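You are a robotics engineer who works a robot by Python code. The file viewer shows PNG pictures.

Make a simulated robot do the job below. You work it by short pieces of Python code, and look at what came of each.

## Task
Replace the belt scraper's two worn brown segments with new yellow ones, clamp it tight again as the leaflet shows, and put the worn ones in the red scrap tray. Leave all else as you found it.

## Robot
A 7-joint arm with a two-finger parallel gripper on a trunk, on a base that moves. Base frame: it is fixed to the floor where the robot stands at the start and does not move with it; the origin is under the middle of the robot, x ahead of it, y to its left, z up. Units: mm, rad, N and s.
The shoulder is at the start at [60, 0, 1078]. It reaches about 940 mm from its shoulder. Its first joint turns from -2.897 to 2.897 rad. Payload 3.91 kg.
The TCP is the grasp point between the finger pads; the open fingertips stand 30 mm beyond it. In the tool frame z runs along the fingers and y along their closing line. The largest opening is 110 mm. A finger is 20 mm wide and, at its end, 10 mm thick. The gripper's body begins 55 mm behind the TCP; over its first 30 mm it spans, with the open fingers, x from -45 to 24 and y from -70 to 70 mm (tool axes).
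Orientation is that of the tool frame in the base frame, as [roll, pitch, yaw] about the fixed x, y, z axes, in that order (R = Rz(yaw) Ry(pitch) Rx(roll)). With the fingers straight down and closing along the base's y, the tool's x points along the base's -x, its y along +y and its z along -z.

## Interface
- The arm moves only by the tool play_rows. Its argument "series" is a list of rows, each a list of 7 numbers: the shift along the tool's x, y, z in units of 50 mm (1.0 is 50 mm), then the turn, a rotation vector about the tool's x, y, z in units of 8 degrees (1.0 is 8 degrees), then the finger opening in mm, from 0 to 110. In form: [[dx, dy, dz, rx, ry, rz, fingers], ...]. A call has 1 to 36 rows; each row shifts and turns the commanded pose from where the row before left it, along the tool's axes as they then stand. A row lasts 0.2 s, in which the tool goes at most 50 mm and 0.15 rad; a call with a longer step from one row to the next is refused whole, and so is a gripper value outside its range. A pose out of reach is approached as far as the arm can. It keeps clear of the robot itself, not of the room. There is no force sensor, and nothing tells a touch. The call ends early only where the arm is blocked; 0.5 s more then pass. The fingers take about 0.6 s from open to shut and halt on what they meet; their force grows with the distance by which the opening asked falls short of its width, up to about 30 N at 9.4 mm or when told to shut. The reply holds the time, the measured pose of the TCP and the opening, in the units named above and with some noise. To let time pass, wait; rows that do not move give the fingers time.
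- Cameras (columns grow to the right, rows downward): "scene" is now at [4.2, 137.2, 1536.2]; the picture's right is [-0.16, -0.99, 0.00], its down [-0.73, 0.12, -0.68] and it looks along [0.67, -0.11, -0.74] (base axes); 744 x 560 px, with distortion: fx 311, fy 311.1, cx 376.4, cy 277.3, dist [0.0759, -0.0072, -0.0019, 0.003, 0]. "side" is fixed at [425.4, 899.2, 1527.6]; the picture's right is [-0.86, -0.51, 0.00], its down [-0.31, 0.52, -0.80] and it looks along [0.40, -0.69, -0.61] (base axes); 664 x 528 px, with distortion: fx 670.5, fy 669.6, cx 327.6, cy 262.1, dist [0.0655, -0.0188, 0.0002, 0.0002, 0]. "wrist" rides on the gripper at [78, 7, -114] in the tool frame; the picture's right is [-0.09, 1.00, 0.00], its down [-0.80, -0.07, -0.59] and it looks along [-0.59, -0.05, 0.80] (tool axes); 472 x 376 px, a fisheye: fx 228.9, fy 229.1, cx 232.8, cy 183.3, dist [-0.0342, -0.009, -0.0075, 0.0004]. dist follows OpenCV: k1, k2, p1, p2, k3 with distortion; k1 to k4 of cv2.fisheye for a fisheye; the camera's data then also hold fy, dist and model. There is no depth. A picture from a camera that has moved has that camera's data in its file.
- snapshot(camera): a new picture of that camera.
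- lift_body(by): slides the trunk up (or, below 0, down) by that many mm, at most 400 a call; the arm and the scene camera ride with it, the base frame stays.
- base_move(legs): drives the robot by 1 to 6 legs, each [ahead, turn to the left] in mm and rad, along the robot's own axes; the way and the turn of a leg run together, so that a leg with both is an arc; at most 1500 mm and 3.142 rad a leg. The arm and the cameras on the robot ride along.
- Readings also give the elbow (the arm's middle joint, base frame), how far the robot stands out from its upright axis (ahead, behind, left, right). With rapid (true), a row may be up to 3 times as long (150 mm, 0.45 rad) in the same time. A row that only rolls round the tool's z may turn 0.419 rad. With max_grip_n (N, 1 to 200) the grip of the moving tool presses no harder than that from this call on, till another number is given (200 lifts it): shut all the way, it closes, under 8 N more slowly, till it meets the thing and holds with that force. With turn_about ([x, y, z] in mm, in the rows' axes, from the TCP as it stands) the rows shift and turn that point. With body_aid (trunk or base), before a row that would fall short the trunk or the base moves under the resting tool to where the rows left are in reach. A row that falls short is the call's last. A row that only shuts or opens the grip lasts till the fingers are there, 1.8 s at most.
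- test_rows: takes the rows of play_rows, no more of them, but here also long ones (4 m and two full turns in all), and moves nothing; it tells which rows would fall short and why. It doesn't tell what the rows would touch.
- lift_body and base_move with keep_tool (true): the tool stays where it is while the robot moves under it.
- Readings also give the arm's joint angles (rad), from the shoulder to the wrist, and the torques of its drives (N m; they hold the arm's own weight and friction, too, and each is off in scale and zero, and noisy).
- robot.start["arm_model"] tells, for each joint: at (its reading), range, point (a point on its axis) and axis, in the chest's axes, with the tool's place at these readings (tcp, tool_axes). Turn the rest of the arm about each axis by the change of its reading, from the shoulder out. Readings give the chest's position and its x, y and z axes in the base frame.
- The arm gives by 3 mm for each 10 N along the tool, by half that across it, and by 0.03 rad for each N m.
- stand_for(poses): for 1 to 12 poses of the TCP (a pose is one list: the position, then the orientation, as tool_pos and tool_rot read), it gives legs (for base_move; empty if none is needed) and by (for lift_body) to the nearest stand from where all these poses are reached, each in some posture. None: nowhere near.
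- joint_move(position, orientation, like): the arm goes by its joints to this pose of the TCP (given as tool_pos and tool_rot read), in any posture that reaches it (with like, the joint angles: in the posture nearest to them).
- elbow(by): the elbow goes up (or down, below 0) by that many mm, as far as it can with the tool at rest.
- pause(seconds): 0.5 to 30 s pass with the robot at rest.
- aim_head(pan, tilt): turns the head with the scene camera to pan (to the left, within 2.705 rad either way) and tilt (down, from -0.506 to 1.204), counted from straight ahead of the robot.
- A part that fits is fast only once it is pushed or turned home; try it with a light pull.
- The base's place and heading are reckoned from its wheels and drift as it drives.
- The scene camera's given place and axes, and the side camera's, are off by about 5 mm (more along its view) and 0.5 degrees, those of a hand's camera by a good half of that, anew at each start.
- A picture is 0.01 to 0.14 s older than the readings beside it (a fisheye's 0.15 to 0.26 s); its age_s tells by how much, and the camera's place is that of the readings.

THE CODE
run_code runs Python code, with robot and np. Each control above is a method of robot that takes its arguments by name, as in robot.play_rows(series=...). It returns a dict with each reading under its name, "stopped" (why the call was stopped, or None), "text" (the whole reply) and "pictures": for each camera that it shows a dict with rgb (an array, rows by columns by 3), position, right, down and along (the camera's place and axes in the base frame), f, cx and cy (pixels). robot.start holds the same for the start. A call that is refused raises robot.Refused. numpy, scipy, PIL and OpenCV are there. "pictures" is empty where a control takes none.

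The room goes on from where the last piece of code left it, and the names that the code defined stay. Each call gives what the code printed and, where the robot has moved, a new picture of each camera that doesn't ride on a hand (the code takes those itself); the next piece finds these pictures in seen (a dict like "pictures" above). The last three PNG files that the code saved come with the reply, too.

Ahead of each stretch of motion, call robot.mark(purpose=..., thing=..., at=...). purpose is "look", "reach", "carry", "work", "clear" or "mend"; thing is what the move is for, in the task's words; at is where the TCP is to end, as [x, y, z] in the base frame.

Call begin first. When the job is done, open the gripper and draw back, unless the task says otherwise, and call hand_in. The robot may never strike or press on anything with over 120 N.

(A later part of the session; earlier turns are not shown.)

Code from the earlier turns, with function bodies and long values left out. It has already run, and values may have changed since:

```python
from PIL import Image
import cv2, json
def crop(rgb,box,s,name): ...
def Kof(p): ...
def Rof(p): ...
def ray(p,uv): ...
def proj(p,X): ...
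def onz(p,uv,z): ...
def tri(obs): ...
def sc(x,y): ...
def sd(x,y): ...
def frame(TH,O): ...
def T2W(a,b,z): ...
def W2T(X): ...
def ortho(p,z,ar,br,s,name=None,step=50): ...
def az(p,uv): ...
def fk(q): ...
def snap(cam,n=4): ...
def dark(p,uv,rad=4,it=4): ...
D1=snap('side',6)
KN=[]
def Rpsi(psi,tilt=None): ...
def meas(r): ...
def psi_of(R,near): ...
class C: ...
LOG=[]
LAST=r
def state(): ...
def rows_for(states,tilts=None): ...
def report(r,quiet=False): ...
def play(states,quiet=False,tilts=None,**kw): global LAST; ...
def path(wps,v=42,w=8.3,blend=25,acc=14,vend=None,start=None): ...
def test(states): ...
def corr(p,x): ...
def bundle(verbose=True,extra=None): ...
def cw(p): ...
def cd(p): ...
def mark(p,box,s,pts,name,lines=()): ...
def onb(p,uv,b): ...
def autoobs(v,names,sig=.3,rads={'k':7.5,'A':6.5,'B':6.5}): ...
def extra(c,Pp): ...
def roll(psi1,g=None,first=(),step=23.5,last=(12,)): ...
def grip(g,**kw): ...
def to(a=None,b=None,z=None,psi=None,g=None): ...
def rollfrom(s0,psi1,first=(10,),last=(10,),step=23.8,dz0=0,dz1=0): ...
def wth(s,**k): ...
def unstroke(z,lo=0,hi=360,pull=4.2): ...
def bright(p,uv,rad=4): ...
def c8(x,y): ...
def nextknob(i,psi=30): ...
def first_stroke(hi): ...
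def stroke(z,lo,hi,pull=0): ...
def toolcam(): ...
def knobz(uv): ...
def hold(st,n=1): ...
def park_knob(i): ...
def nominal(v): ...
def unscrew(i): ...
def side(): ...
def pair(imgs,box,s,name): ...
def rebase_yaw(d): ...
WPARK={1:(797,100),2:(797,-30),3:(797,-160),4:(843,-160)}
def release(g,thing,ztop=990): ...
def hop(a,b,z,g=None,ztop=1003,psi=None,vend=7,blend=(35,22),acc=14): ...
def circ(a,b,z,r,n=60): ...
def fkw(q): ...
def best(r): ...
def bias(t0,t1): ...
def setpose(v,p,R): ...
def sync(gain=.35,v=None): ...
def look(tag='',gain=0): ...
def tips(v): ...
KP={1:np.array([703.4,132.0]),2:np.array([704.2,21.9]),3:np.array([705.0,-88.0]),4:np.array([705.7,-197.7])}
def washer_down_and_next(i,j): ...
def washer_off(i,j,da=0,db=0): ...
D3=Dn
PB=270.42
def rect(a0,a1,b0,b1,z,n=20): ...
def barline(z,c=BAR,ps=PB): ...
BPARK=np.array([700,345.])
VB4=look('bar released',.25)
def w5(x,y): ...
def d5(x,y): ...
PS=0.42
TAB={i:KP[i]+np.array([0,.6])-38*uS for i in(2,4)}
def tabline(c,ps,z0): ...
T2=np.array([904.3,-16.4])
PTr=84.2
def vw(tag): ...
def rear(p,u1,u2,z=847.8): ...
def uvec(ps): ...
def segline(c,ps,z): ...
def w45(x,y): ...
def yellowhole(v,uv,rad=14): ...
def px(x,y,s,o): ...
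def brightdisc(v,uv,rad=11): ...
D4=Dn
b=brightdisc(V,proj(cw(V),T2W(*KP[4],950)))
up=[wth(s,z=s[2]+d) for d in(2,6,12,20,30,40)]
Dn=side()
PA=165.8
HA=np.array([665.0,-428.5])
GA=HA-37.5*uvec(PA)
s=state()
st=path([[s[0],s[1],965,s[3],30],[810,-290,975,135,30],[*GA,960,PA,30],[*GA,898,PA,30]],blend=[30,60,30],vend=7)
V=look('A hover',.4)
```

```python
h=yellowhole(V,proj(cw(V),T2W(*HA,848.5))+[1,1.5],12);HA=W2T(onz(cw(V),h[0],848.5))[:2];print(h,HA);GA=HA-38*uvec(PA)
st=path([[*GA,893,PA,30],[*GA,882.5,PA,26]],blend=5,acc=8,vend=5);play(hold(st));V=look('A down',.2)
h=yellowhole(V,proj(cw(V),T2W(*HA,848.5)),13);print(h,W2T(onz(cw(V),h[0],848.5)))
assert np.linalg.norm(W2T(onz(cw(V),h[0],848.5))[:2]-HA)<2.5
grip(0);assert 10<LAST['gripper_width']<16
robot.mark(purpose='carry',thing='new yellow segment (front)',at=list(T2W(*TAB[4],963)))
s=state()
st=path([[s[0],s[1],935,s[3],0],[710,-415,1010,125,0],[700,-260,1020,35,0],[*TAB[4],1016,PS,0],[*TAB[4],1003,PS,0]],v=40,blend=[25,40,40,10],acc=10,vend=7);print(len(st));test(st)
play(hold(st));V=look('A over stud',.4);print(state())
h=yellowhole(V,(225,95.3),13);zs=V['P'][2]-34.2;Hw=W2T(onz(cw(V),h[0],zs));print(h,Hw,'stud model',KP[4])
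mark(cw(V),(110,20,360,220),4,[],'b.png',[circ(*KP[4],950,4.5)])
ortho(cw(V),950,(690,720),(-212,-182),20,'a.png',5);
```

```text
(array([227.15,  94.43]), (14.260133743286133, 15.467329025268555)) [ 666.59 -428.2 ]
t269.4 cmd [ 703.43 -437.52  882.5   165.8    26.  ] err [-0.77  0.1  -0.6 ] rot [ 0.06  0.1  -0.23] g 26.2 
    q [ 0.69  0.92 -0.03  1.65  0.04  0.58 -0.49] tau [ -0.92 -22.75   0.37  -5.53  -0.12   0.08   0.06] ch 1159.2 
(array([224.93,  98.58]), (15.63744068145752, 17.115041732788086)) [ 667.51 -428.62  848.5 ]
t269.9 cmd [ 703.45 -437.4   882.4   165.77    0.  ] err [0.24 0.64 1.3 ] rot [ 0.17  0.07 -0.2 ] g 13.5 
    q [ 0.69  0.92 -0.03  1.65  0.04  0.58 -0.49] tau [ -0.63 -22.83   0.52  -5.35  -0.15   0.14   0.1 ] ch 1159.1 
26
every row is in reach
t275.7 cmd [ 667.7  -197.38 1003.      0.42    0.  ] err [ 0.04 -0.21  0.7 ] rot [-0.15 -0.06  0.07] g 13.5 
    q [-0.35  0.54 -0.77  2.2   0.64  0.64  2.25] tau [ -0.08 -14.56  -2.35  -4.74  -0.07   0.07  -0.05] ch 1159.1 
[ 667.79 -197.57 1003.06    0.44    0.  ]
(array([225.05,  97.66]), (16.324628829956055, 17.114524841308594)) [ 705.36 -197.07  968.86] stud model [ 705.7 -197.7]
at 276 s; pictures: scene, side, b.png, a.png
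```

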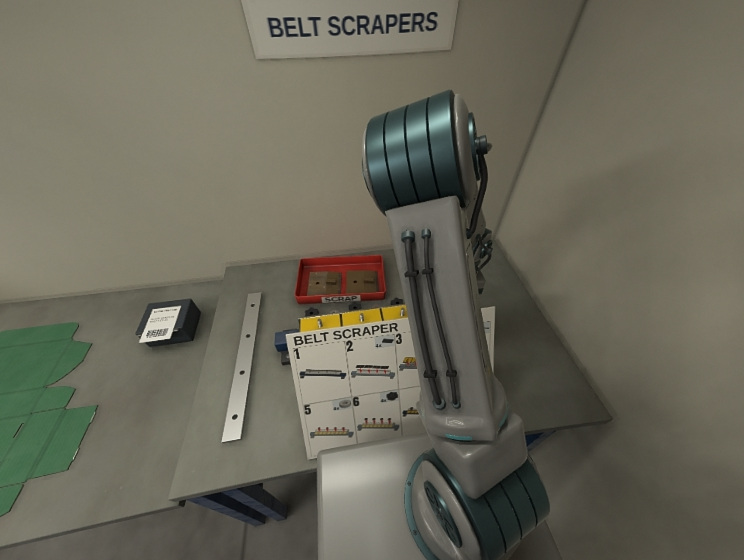

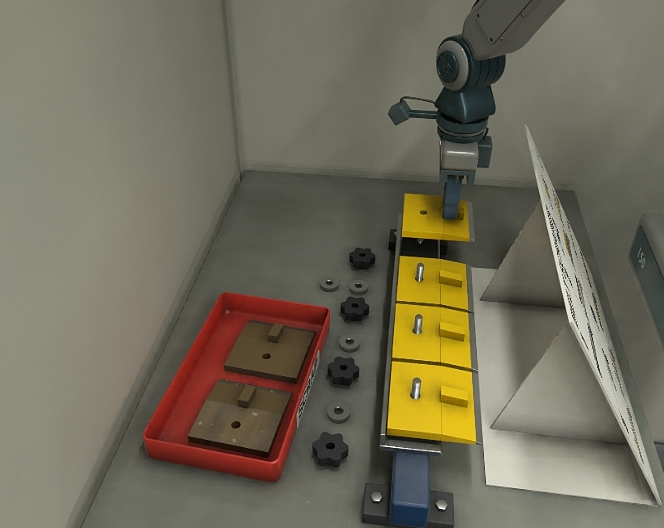

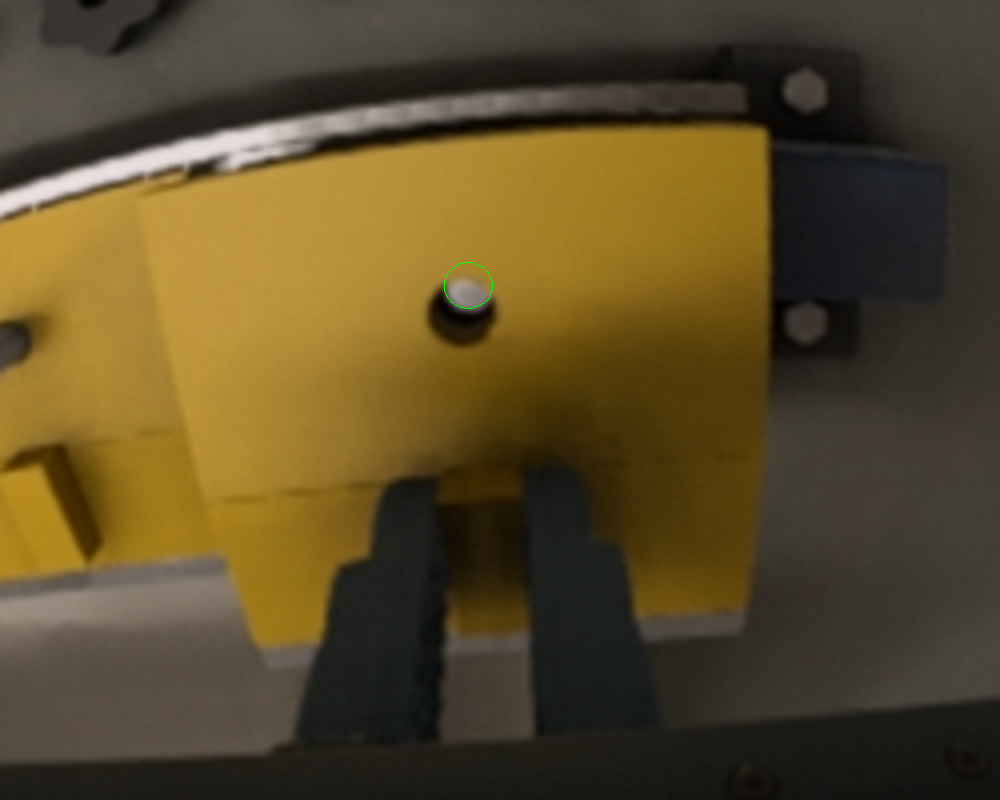

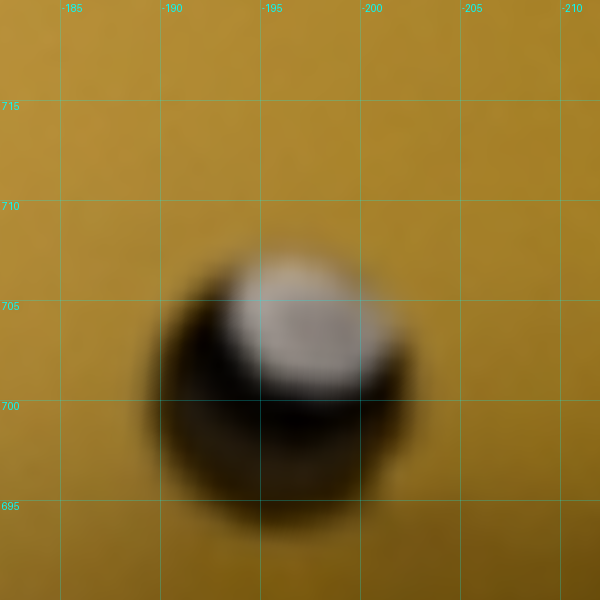

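```python
s=state();a,b=s[0]-.2,s[1]-.5
play([[a,b,z,PS,0] for z in(1000,997,994,990,986,982,982)]);V=look('A on stud')
h=yellowhole(V,(225,97.3),13);print(h)
mark(cw(V),(110,20,360,220),3.5,[],'a.png')
assert LOG[-1]['e'][2]<2 and abs(h[0][1]-97.7)<1.5
play([[a,b,z,PS,0] for z in(977,971,966,963,961.5,961.5)]);V=look('A seated')
mark(cw(V),(90,20,380,220),3.5,[],'b.png');crop(side()['rgb'],(370,195,490,300),8,'c.png')
```

```text
t277.3 cmd [ 667.59 -198.07  982.      0.42    0.  ] err [-0.22 -1.2   0.  ] rot [-0.15 -0.06  0.07] g 13.5 
    q [-0.3   0.58 -0.72  2.2   0.7   0.59  2.2 ] tau [ -0.42 -15.29  -2.56  -4.79  -0.05   0.09  -0.02] ch 1159.1 
(array([225.18,  97.85]), (16.46247673034668, 17.707561492919922))
t278.5 cmd [ 667.59 -198.07  961.5     0.42    0.  ] err [ 0.22  0.9  -0.2 ] rot [-0.15 -0.06  0.07] g 13.5 
    q [-0.26  0.62 -0.66  2.21  0.75  0.55  2.16] tau [ -0.15 -15.94  -2.6   -4.37  -0.03   0.14  -0.04] ch 1159.1
at 279 s; pictures: scene, side, a.png, b.png, c.png
```

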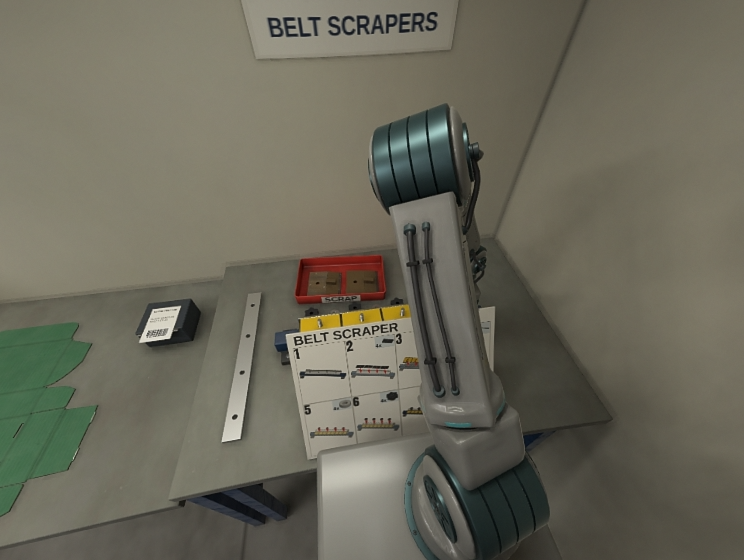

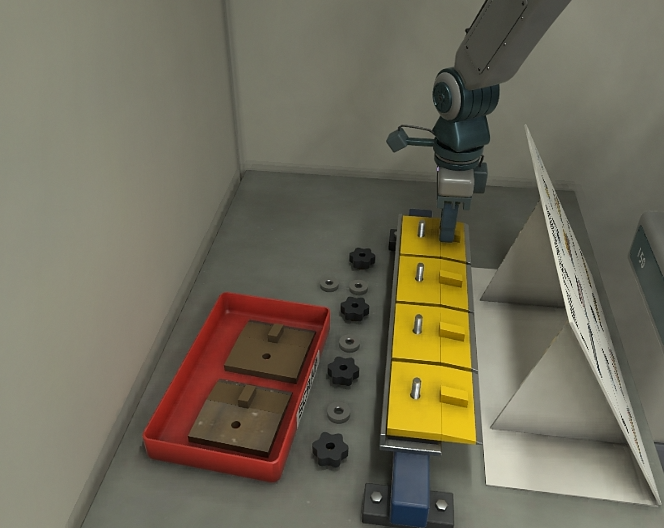

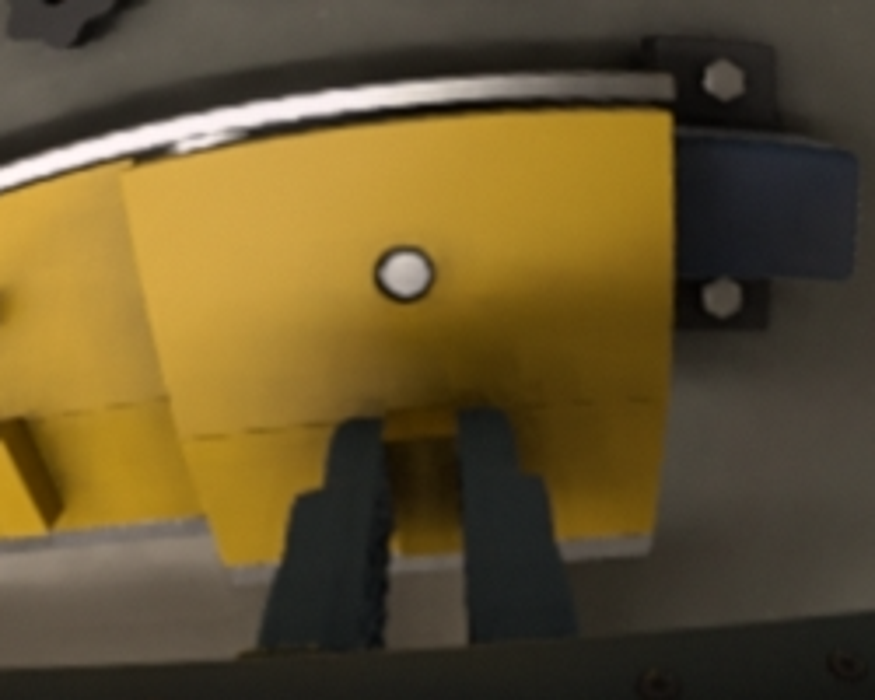

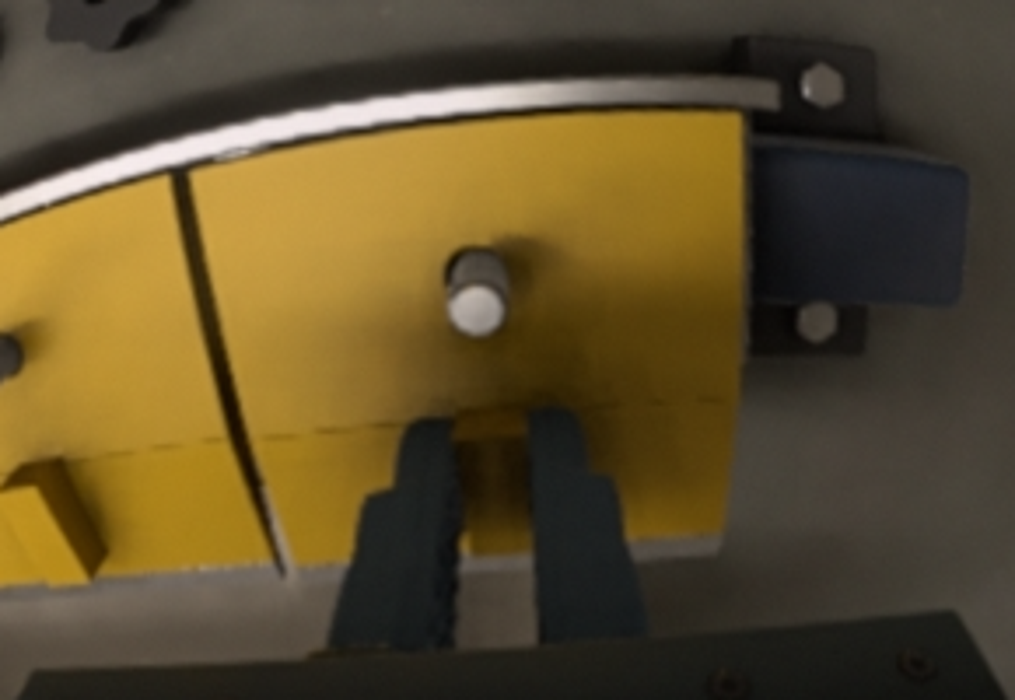

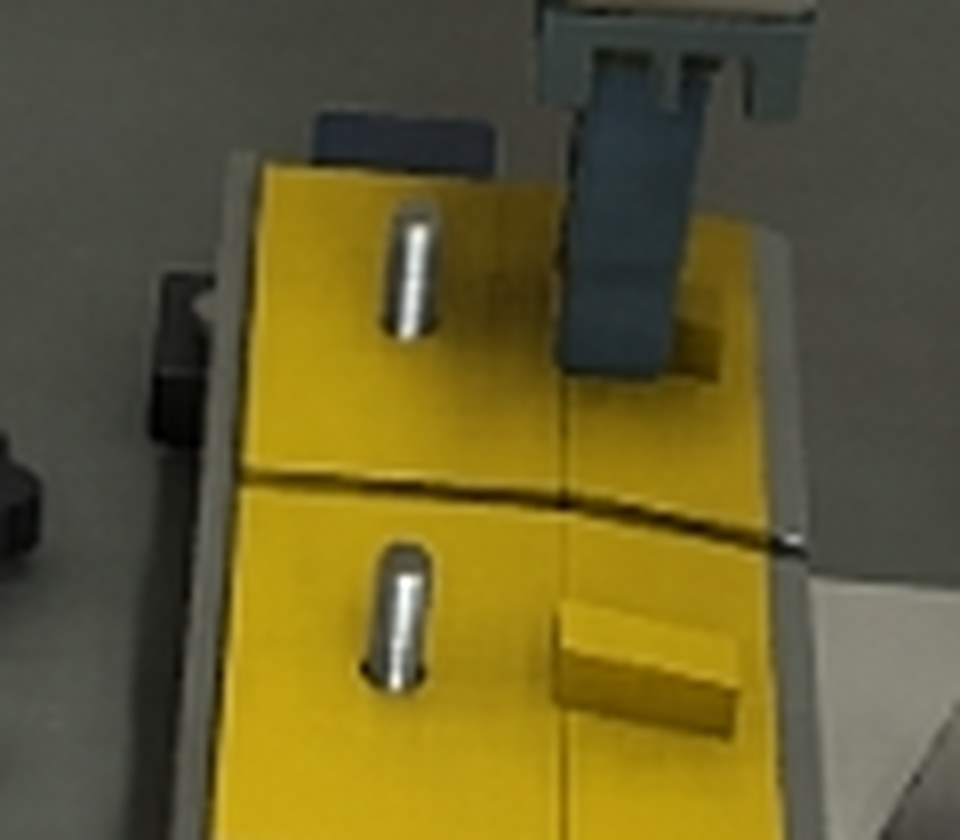

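```python
release(30,'new yellow segment');V=look('A released',.3);a=mark(cw(V),(90,20,380,220),3.2,[],'a.png')
robot.mark(purpose='reach',thing='clamp bar',at=list(T2W(*BPARK,874)))
s=state()
st=path([[s[0],s[1],1000,s[3],30],[705,-100,1015,35,40],[710,290,1010,160,54],[*BPARK,960,180,54],[*BPARK,874,180,54]],blend=[20,40,40,20],vend=6);print(len(st));test(st)
play(hold(st));V=look('bar down2',.35);print(state(),W2T(LAST['elbow']))
print(dark(V,(222.5,75.5),13),dark(VB4,(222.5,75.5),13))
mark(cw(V),(130,0,330,220),4,tips(V),'b.png',[barline(848.7,BPARK,180)])
crop(side()['rgb'],(370,195,490,300),8,'c.png')
```

```text
30
every row is in reach
t285.4 cmd [700. 345. 874. 180.  54.] err [-0.25  1.39  0.4 ] rot [-0.03 -0.11 -0.16] g 54.0 
    q [-0.78  1.02  0.02  1.44 -0.03  0.69  0.83] tau [ -0.68 -24.57   0.92  -5.79  -0.15   0.1    0.07] ch 1159.1 
[700.02 345.46 874.   179.96  54.  ] [ 527.11  160.89 1326.  ]
[222.09  75.54] [221.92  75.9 ]
at 285 s; pictures: scene, side, a.png, b.png, c.png
```

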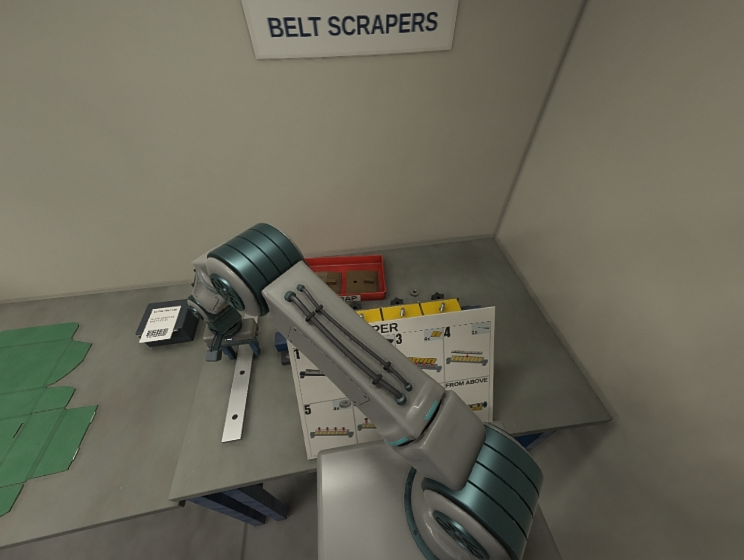

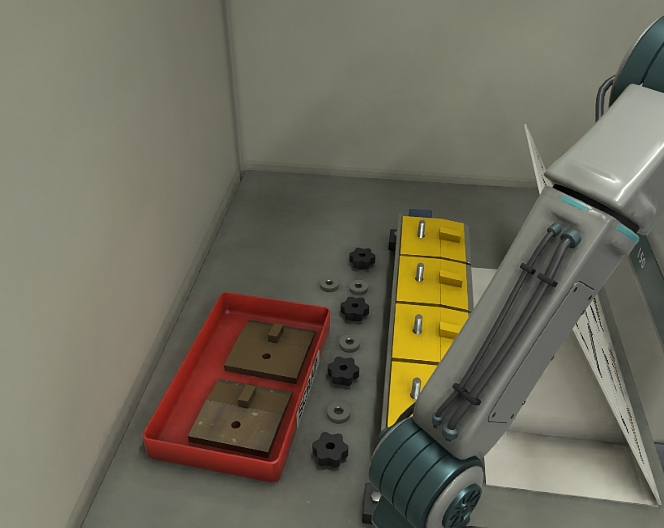

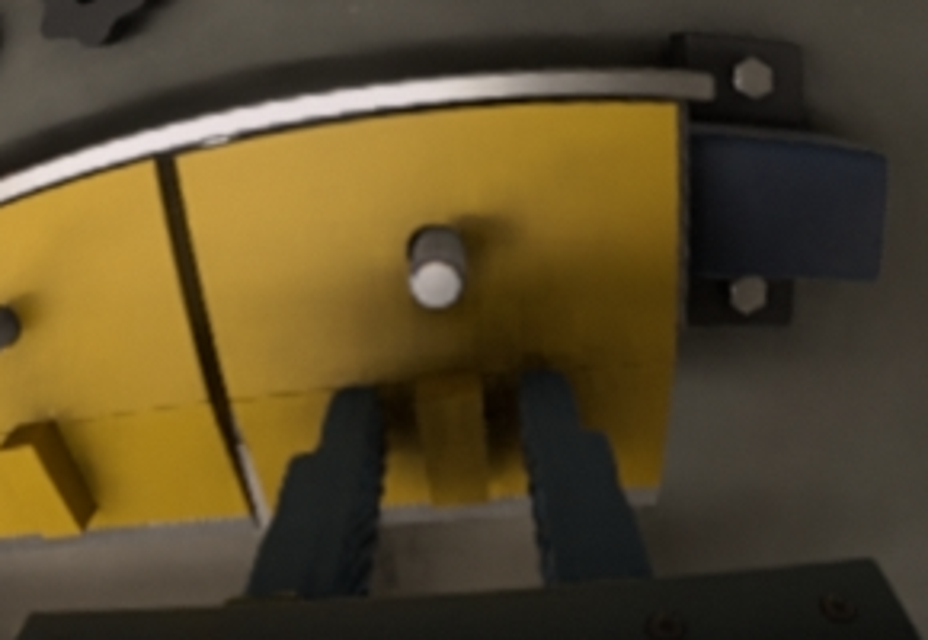

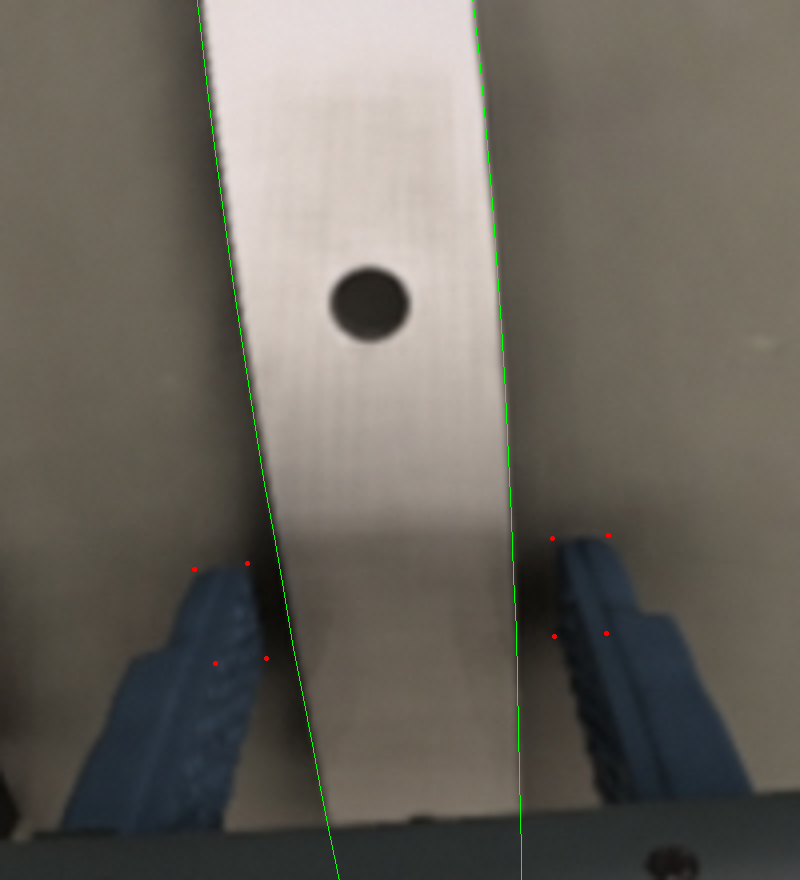

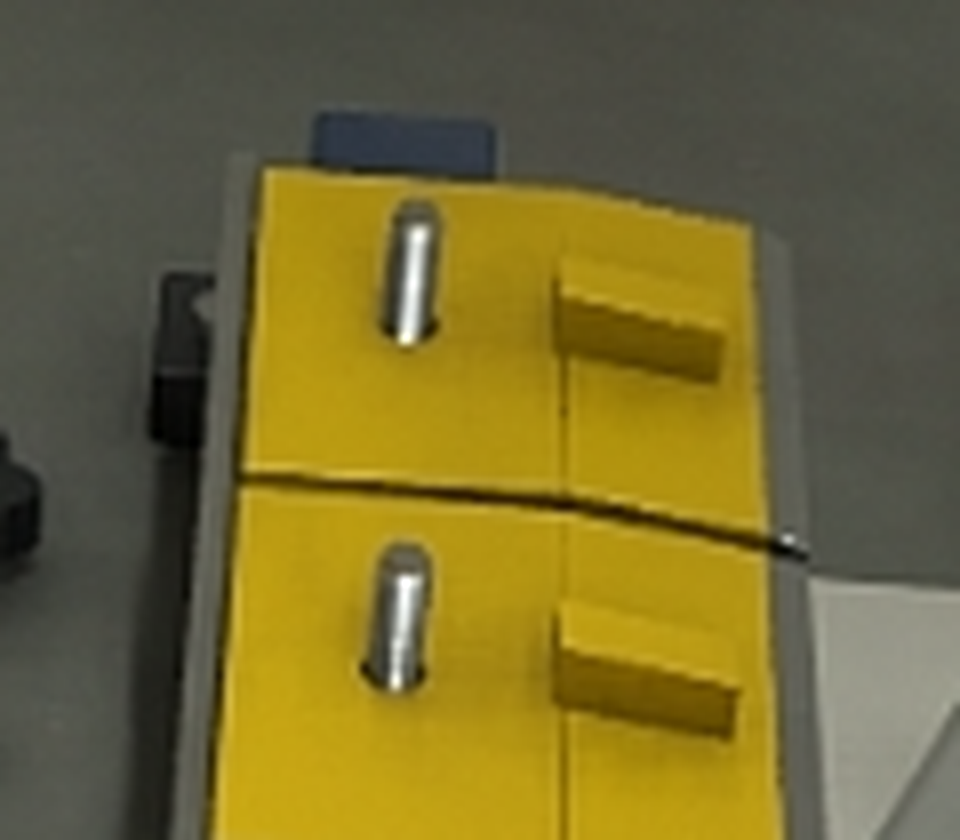

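```python
grip(0);assert 37<LAST['gripper_width']<41;VB5=look('bar grip2')
robot.mark(purpose='carry',thing='clamp bar',at=list(T2W(704.8,-32,964)))
BT=np.array([704.7,-32.0])
st=path([[*BPARK,960,180,0],[*BPARK,1005,195,0],[703,320,1012,243,0],[705,140,1012,268,0],[*BT,1010,PB,0],[*BT,991,PB,0]],v=38,w=7.5,blend=[15,25,40,40,14],acc=8,vend=6);print(len(st));test(st)
play(hold(st,2));V=look('bar hover',.35);Dn=snap('side',4);print(state())
mark(cw(V),(130,0,330,220),4,[],'a.png',[circ(*KP[3],950,4.5)])
crop(Dn['rgb'],(380,180,480,440),5,'b.png')
```

```text
t286.4 cmd [700.02 345.46 874.   179.96   0.  ] err [ 0.61 -1.39 -1.1 ] rot [-0.03 -0.11 -0.12] g 39.7 
    q [-0.78  1.02  0.02  1.44 -0.03  0.68  0.83] tau [ -0.98 -23.09   0.77  -5.87  -0.25   0.12   0.05] ch 1159.2 
26
every row is in reach
t292.2 cmd [704.7  -32.   991.   270.42   0.  ] err [-0.    0.47 -0.3 ] rot [-0.17  0.03  0.  ] g 39.7 
    q [ 0.2   0.51  0.38  2.12 -0.35  0.57 -1.14] tau [ -0.23 -17.52   2.99  -5.84  -0.17   0.17   0.04] ch 1159.1 
[704.85 -31.79 990.93 270.43   0.  ]
at 292 s; pictures: scene, side, a.png, b.png
```

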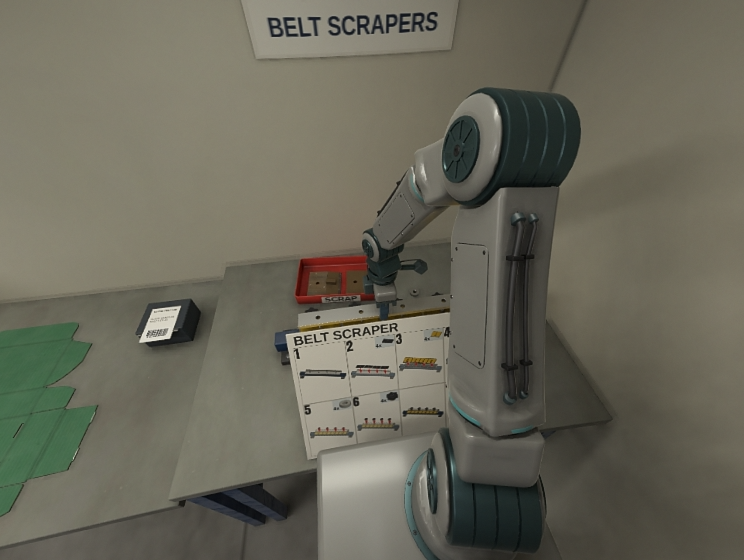

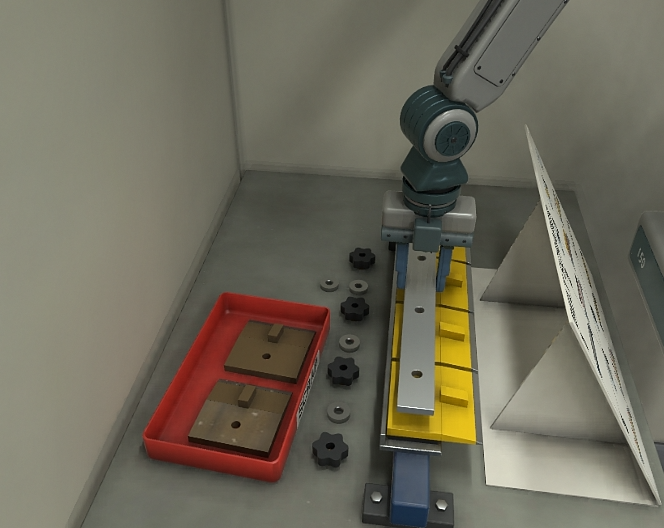

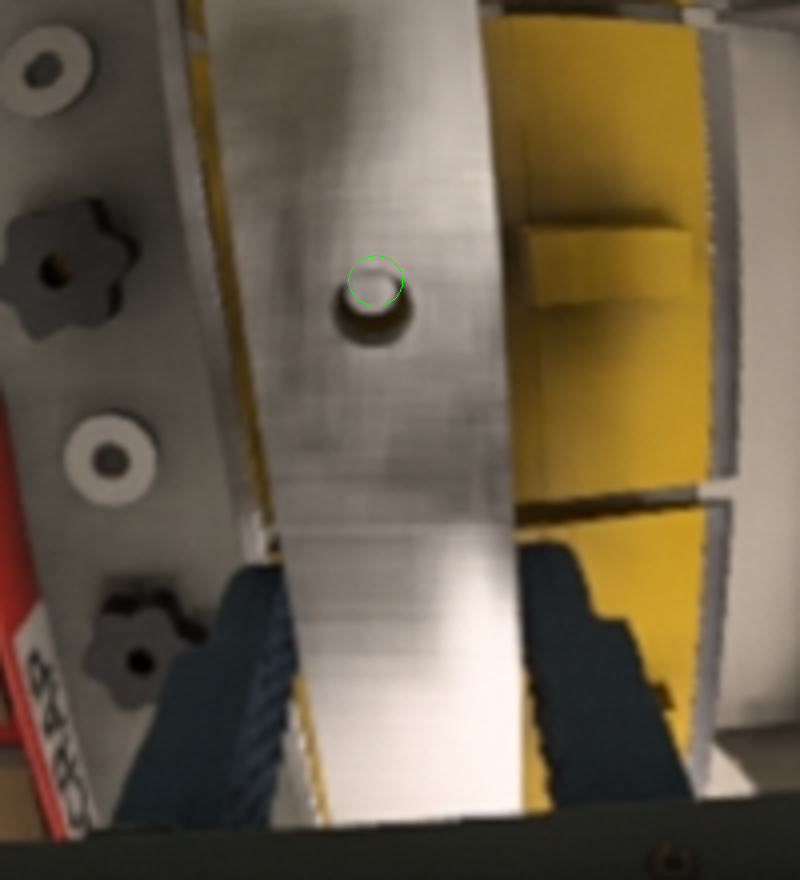

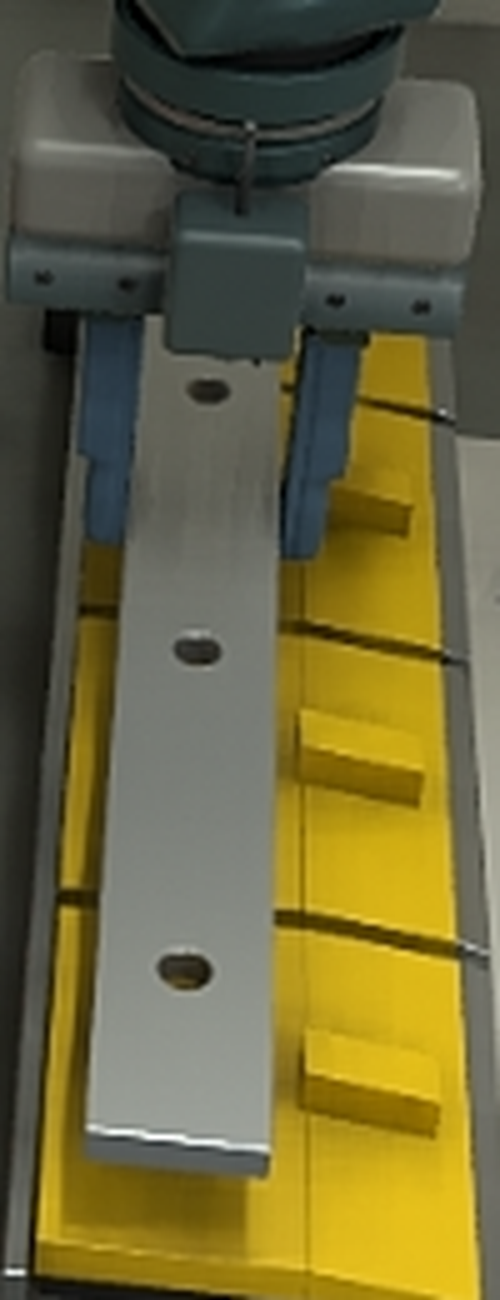

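```python
zb=V['P'][2]-24.8
ortho(cw(V),950,(690,720),(-103,-73),15,'a.png',5);A=Image.open('a.png');ortho(cw(V),zb,(690,720),(-103,-73),15,'a.png',5);Bm=Image.open('a.png')
o=Image.new('RGB',(910,450));o.paste(A,(0,0));o.paste(Bm,(460,0));o.save('a.png')
def edge_a(p,z,bs,side_,amid):
    out=[]
    for b in bs:
        aa=amid(b)+side_*np.arange(14,26,.05);X=np.array([T2W(a,b+db,z) for db in(-3,-1.5,0,1.5,3) for a in aa]);uv=proj(p,X).astype(np.float32)
        im=np.asarray(p['rgb'],np.float32);g=im[...,2]
        pr=cv2.remap(g,uv[None,:,0],uv[None,:,1],cv2.INTER_CUBIC)[0].reshape(5,-1).mean(0);d=-np.convolve(np.gradient(pr),np.ones(15)/15,'same');k=np.argmax(d[10:-10])+10;out.append(aa[k])
    return np.array(out)
amid=lambda b:704.6-(b+33)*.0073
def barfit(p,z,bs):
    c=(edge_a(p,z,bs,1,amid)+edge_a(p,z,bs,-1,amid))/2;k=np.polyfit(np.array(bs)+33,c,1);print('centre a at b=-33: %.2f  angle %.3f  rms %.2f'%(k[1],-np.degrees(k[0]),np.std(c-np.polyval(k,np.array(bs)+33))))
bs=list(range(10,176,8))
print('as found');barfit(cd(D3),939.4,bs);barfit(cd(D3),939.4,list(range(-230,176,8)))
print('now');barfit(cd(Dn),zb,bs)
for i,uv in((1,(417,374)),(2,(419.3,310)),(3,(421.4,258))):
    u=dark(Dn,uv,6.5);print(i,W2T(onb(cd(Dn),u,KP[i][1]+.5)))
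for nm,p in (('found',D3),('now',Dn)):
    pass
# stud tips in the side view with the bar off
Ds=D4
ortho(cd(Dn),zb,(675,735),(-110,200),4.3,'b.png',10);A=Image.open('b.png');ortho(cd(D3),939.4,(675,735),(-110,200),4.3,'b.png',10);Bm=Image.open('b.png')
o=Image.new('RGB',(A.width,A.height*2));o.paste(A,(0,0));o.paste(Bm,(0,A.height));o.save('b.png')
```

```text
Traceback (most recent call last):
  File "code63", line 4, in <module>
    o=Image.new('RGB',(910,450));o.paste(A,(0,0));o.paste(Bm,(460,0));o.save('a.png')
                                 ~~~~~~~^^^^^^^^^
OSError: broken data stream when reading image file
at 292 s; pictures: a.png
```

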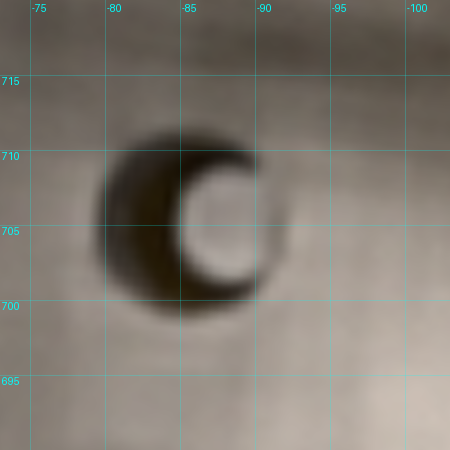

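```python
def og(*a,**k):
    ortho(*a[:5],'tmp.png',**k);im=Image.open('tmp.png');im.load();import os;os.remove('tmp.png');return im
A=og(cw(V),950,(690,720),(-103,-73),15,step=5);Bm=og(cw(V),zb,(690,720),(-103,-73),15,step=5)
o=Image.new('RGB',(910,450));o.paste(A,(0,0));o.paste(Bm,(460,0));o.save('a.png')
def edge_a(p,z,bs,side_,amid):
    out=[]
    for b in bs:
        aa=amid(b)+side_*np.arange(16,24,.05);X=np.array([T2W(a,b+db,z) for db in(-3,-1.5,0,1.5,3) for a in aa]);uv=proj(p,X).astype(np.float32)
        im=np.asarray(p['rgb'],np.float32);g=im[...,2]
        pr=cv2.remap(g,uv[None,:,0],uv[None,:,1],cv2.INTER_CUBIC)[0].reshape(5,-1).mean(0);d=-np.convolve(np.gradient(pr),np.ones(15)/15,'same');k=np.argmax(d[10:-10])+10;out.append(aa[k])
    return np.array(out)
amid=lambda b:704.6-(b+33)*.0073
def barfit(p,z,bs):
    c=(edge_a(p,z,bs,1,amid)+edge_a(p,z,bs,-1,amid))/2;k=np.polyfit(np.array(bs)+33,c,1);print('centre a at b=-33: %.2f  angle %.3f  rms %.2f'%(k[1],-np.degrees(k[0]),np.std(c-np.polyval(k,np.array(bs)+33))))
bs=list(range(-10,176,6))
print('as found');barfit(cd(D3),939.4,bs);barfit(cd(D3),939.4,list(range(-230,176,8)))
print('now');barfit(cd(Dn),zb,bs)
for i,uv in((1,(417,374)),(2,(419.3,310)),(3,(421.4,258))):
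    u=dark(Dn,uv,6.5);print(i,W2T(onb(cd(Dn),u,KP[i][1]+.5)))
for i in range(4): print('knob',i+1,W2T(onz(cd(D1),KN[i][2],967.4)))
A=og(cd(Dn),zb,(675,735),(-110,200),4.3,step=10);Bm=og(cd(D3),939.4,(675,735),(-110,200),4.3,step=10)
o=Image.new('RGB',(A.width,A.height*2));o.paste(A,(0,0));o.paste(Bm,(0,A.height));o.save('b.png')
```

```text
as found
centre a at b=-33: 704.73  angle 0.388  rms 0.07
centre a at b=-33: 704.91  angle 0.464  rms 0.14
now
centre a at b=-33: 705.05  angle 0.098  rms 0.14
1 [704.13 132.5  964.52]
2 [704.6   22.4  964.53]
3 [704.79 -87.5  965.1 ]
knob 1 [703.32 131.37 967.4 ]
knob 2 [704.09  21.66 967.4 ]
knob 3 [704.95 -87.76 967.4 ]
knob 4 [ 705.83 -197.84  967.4 ]
at 292 s; pictures: a.png, b.png
```

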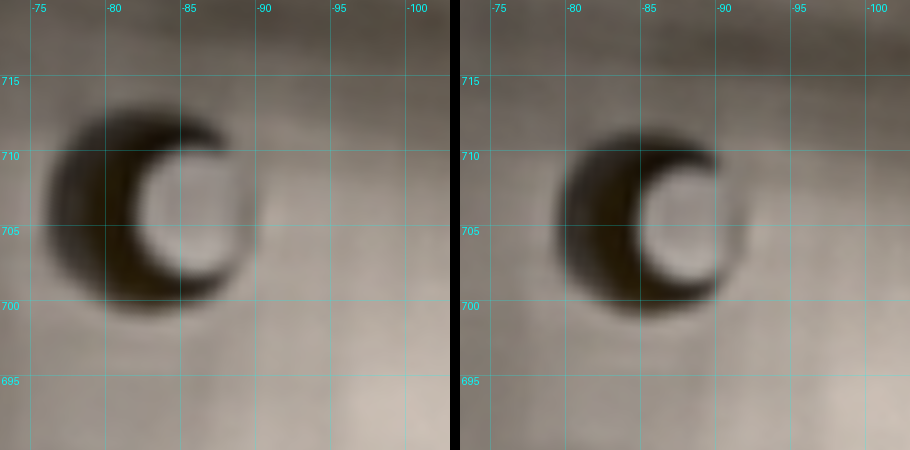

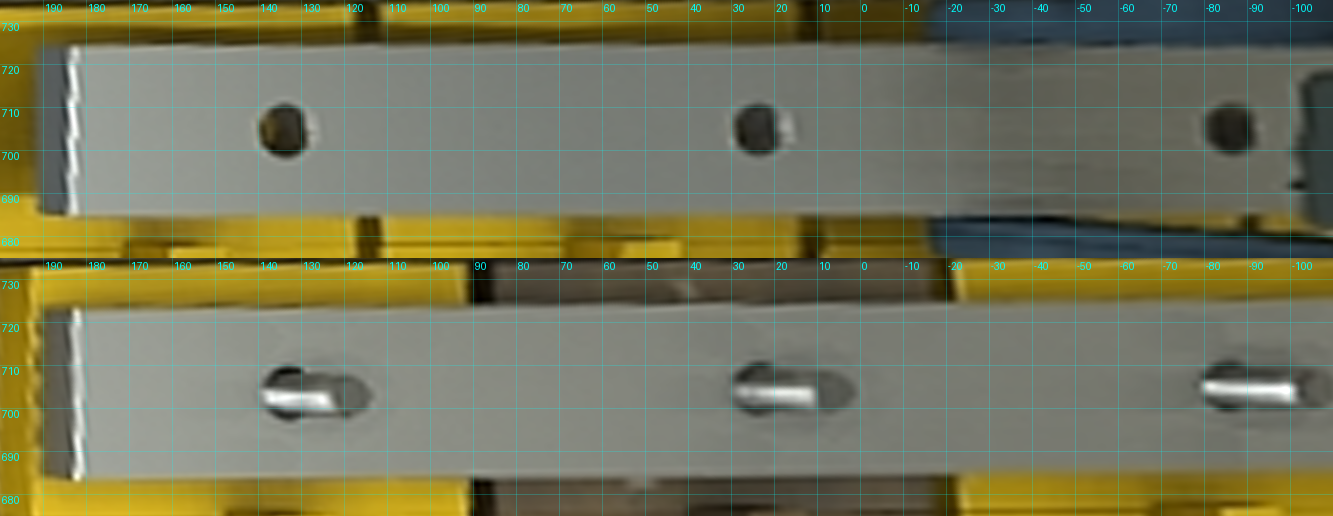

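```python
a,b,ps=705.05,-32.8,270.73
play([[a,b,z,ps,0] for z in(989,987,985,983,981,979.5,979.5)]);V=look('bar on');Dn=snap('side',3)
mark(cw(V),(160,30,290,130),6,[],'a.png');crop(Dn['rgb'],(380,230,480,440),5,'b.png')
print('now');barfit(cd(Dn),954.5,bs)
```

```text
t293.7 cmd [705.05 -32.8  979.5  270.73   0.  ] err [-0.29  0.38  0.8 ] rot [-0.17  0.03 -0.37] g 39.7 
    q [ 0.19  0.54  0.37  2.13 -0.37  0.54 -1.13] tau [ -1.21 -17.72   2.78  -5.68  -0.25   0.12   0.02] ch 1159.1 
now
centre a at b=-33: 704.72  angle 0.359  rms 0.17
at 294 s; pictures: scene, side, a.png, b.png
```

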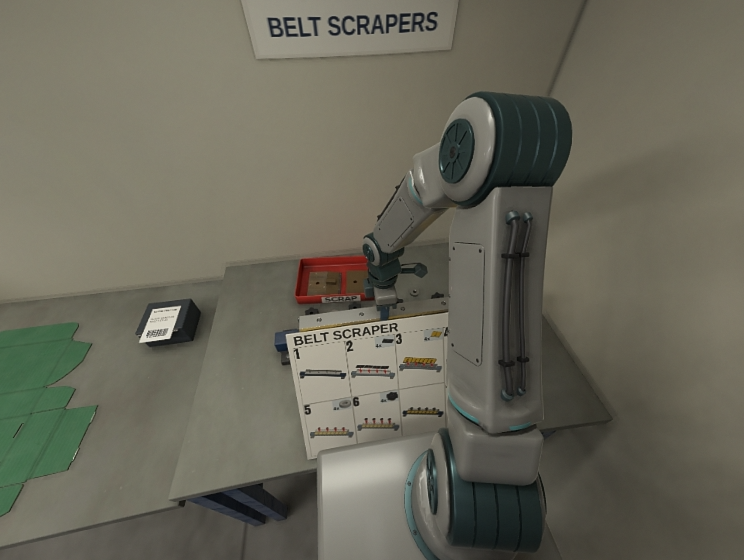

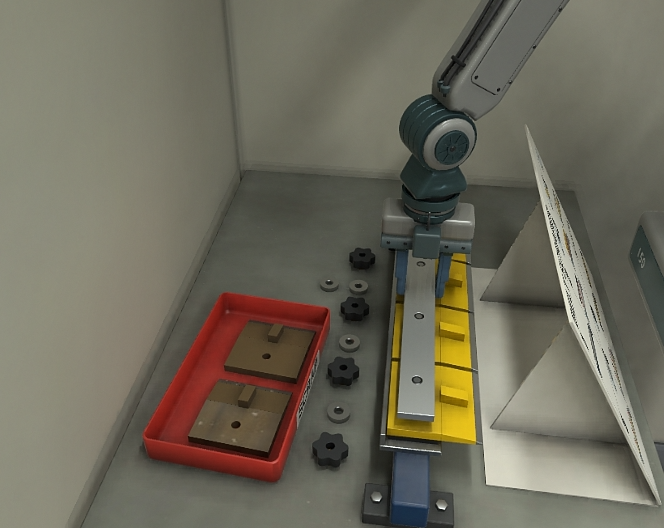

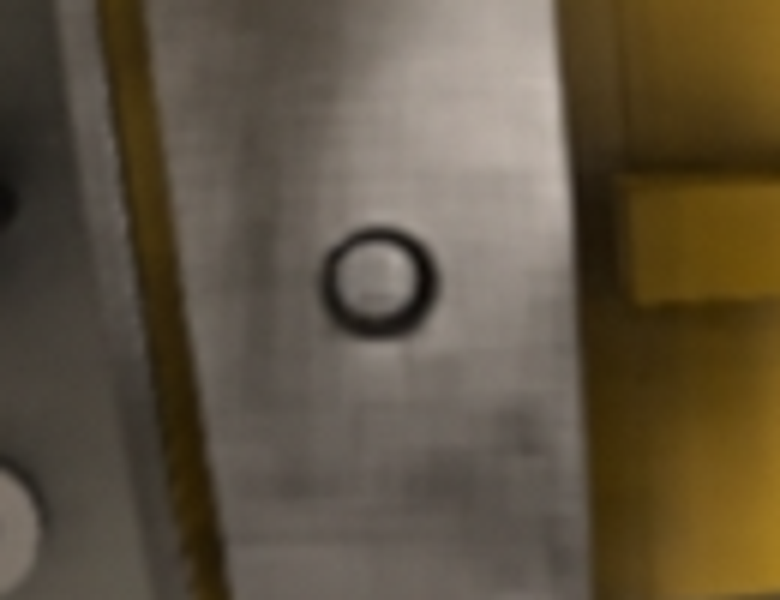

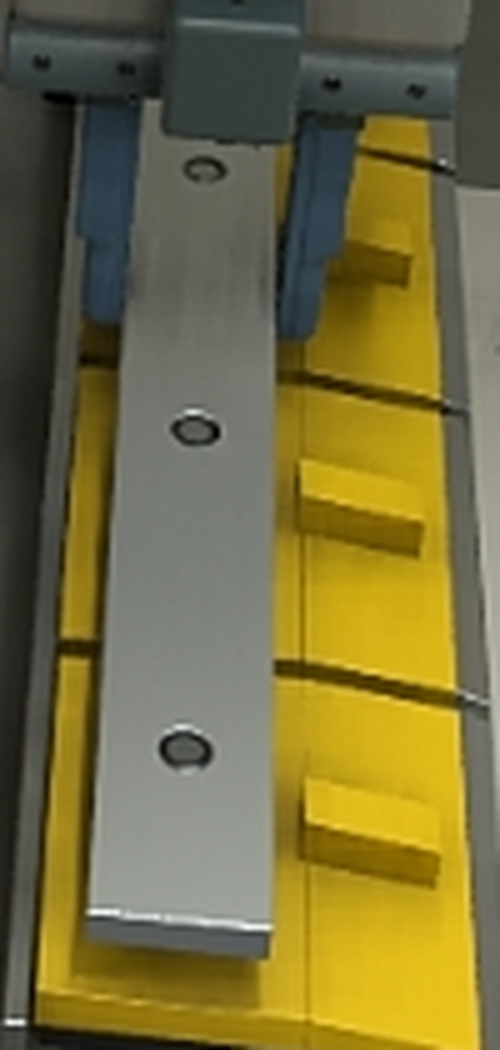

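```python
play([[a,b,z,ps,0] for z in(976,972,968,965,963,963)]);V=look('bar seated')
release(50,'clamp bar');V=look('bar rel2',.3);mark(cw(V),(130,0,330,220),3.5,[],'a.png')
ZP=872.0
robot.mark(purpose='reach',thing='washer 4',at=list(T2W(*WPARK[4],ZP)))
s=state()
st=path([[s[0],s[1],1000,s[3],50],[828,-145,1000,338,44],[*WPARK[4],925,360,42],[*WPARK[4],ZP+.5,360,42]],blend=[20,40,20],vend=6);print(len(st));test(st)
play(hold(st));V=look('w4 pick',.35);print(state(),W2T(LAST['elbow']))
mark(cw(V),(160,90,310,200),6,tips(V),'b.png',[circ(*WPARK[4],845,15)])
Dn=snap('side',3);crop(Dn['rgb'],(380,200,480,440),5,'c.png');barfit(cd(Dn),939.4,list(range(-230,176,8)))
```

```text
t295.0 cmd [705.05 -32.8  963.   270.73   0.  ] err [ 0.58 -0.64  0.7 ] rot [ 0.06 -0.03 -0.19] g 39.7 
    q [ 0.18  0.57  0.35  2.13 -0.39  0.5  -1.11] tau [ -0.72 -18.26   2.15  -5.35  -0.31   0.31   0.11] ch 1159.2 
18
every row is in reach
t299.8 cmd [ 843.  -160.   872.5  360.    42. ] err [ 0.34 -1.38  0.2 ] rot [-0.03 -0.06 -0.25] g 42.6 
    q [ 0.55  1.07  0.61  1.59 -0.82  0.75 -2.7 ] tau [  0.04 -23.02   6.27  -4.25  -0.06   0.15   0.04] ch 1159.1 
[ 843.   -160.31  872.61  359.95   42.  ] [ 595.4  -241.02 1317.9 ]
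centre a at b=-33: 704.79  angle 0.435  rms 0.14
at 300 s; pictures: scene, side, a.png, b.png, c.png
```

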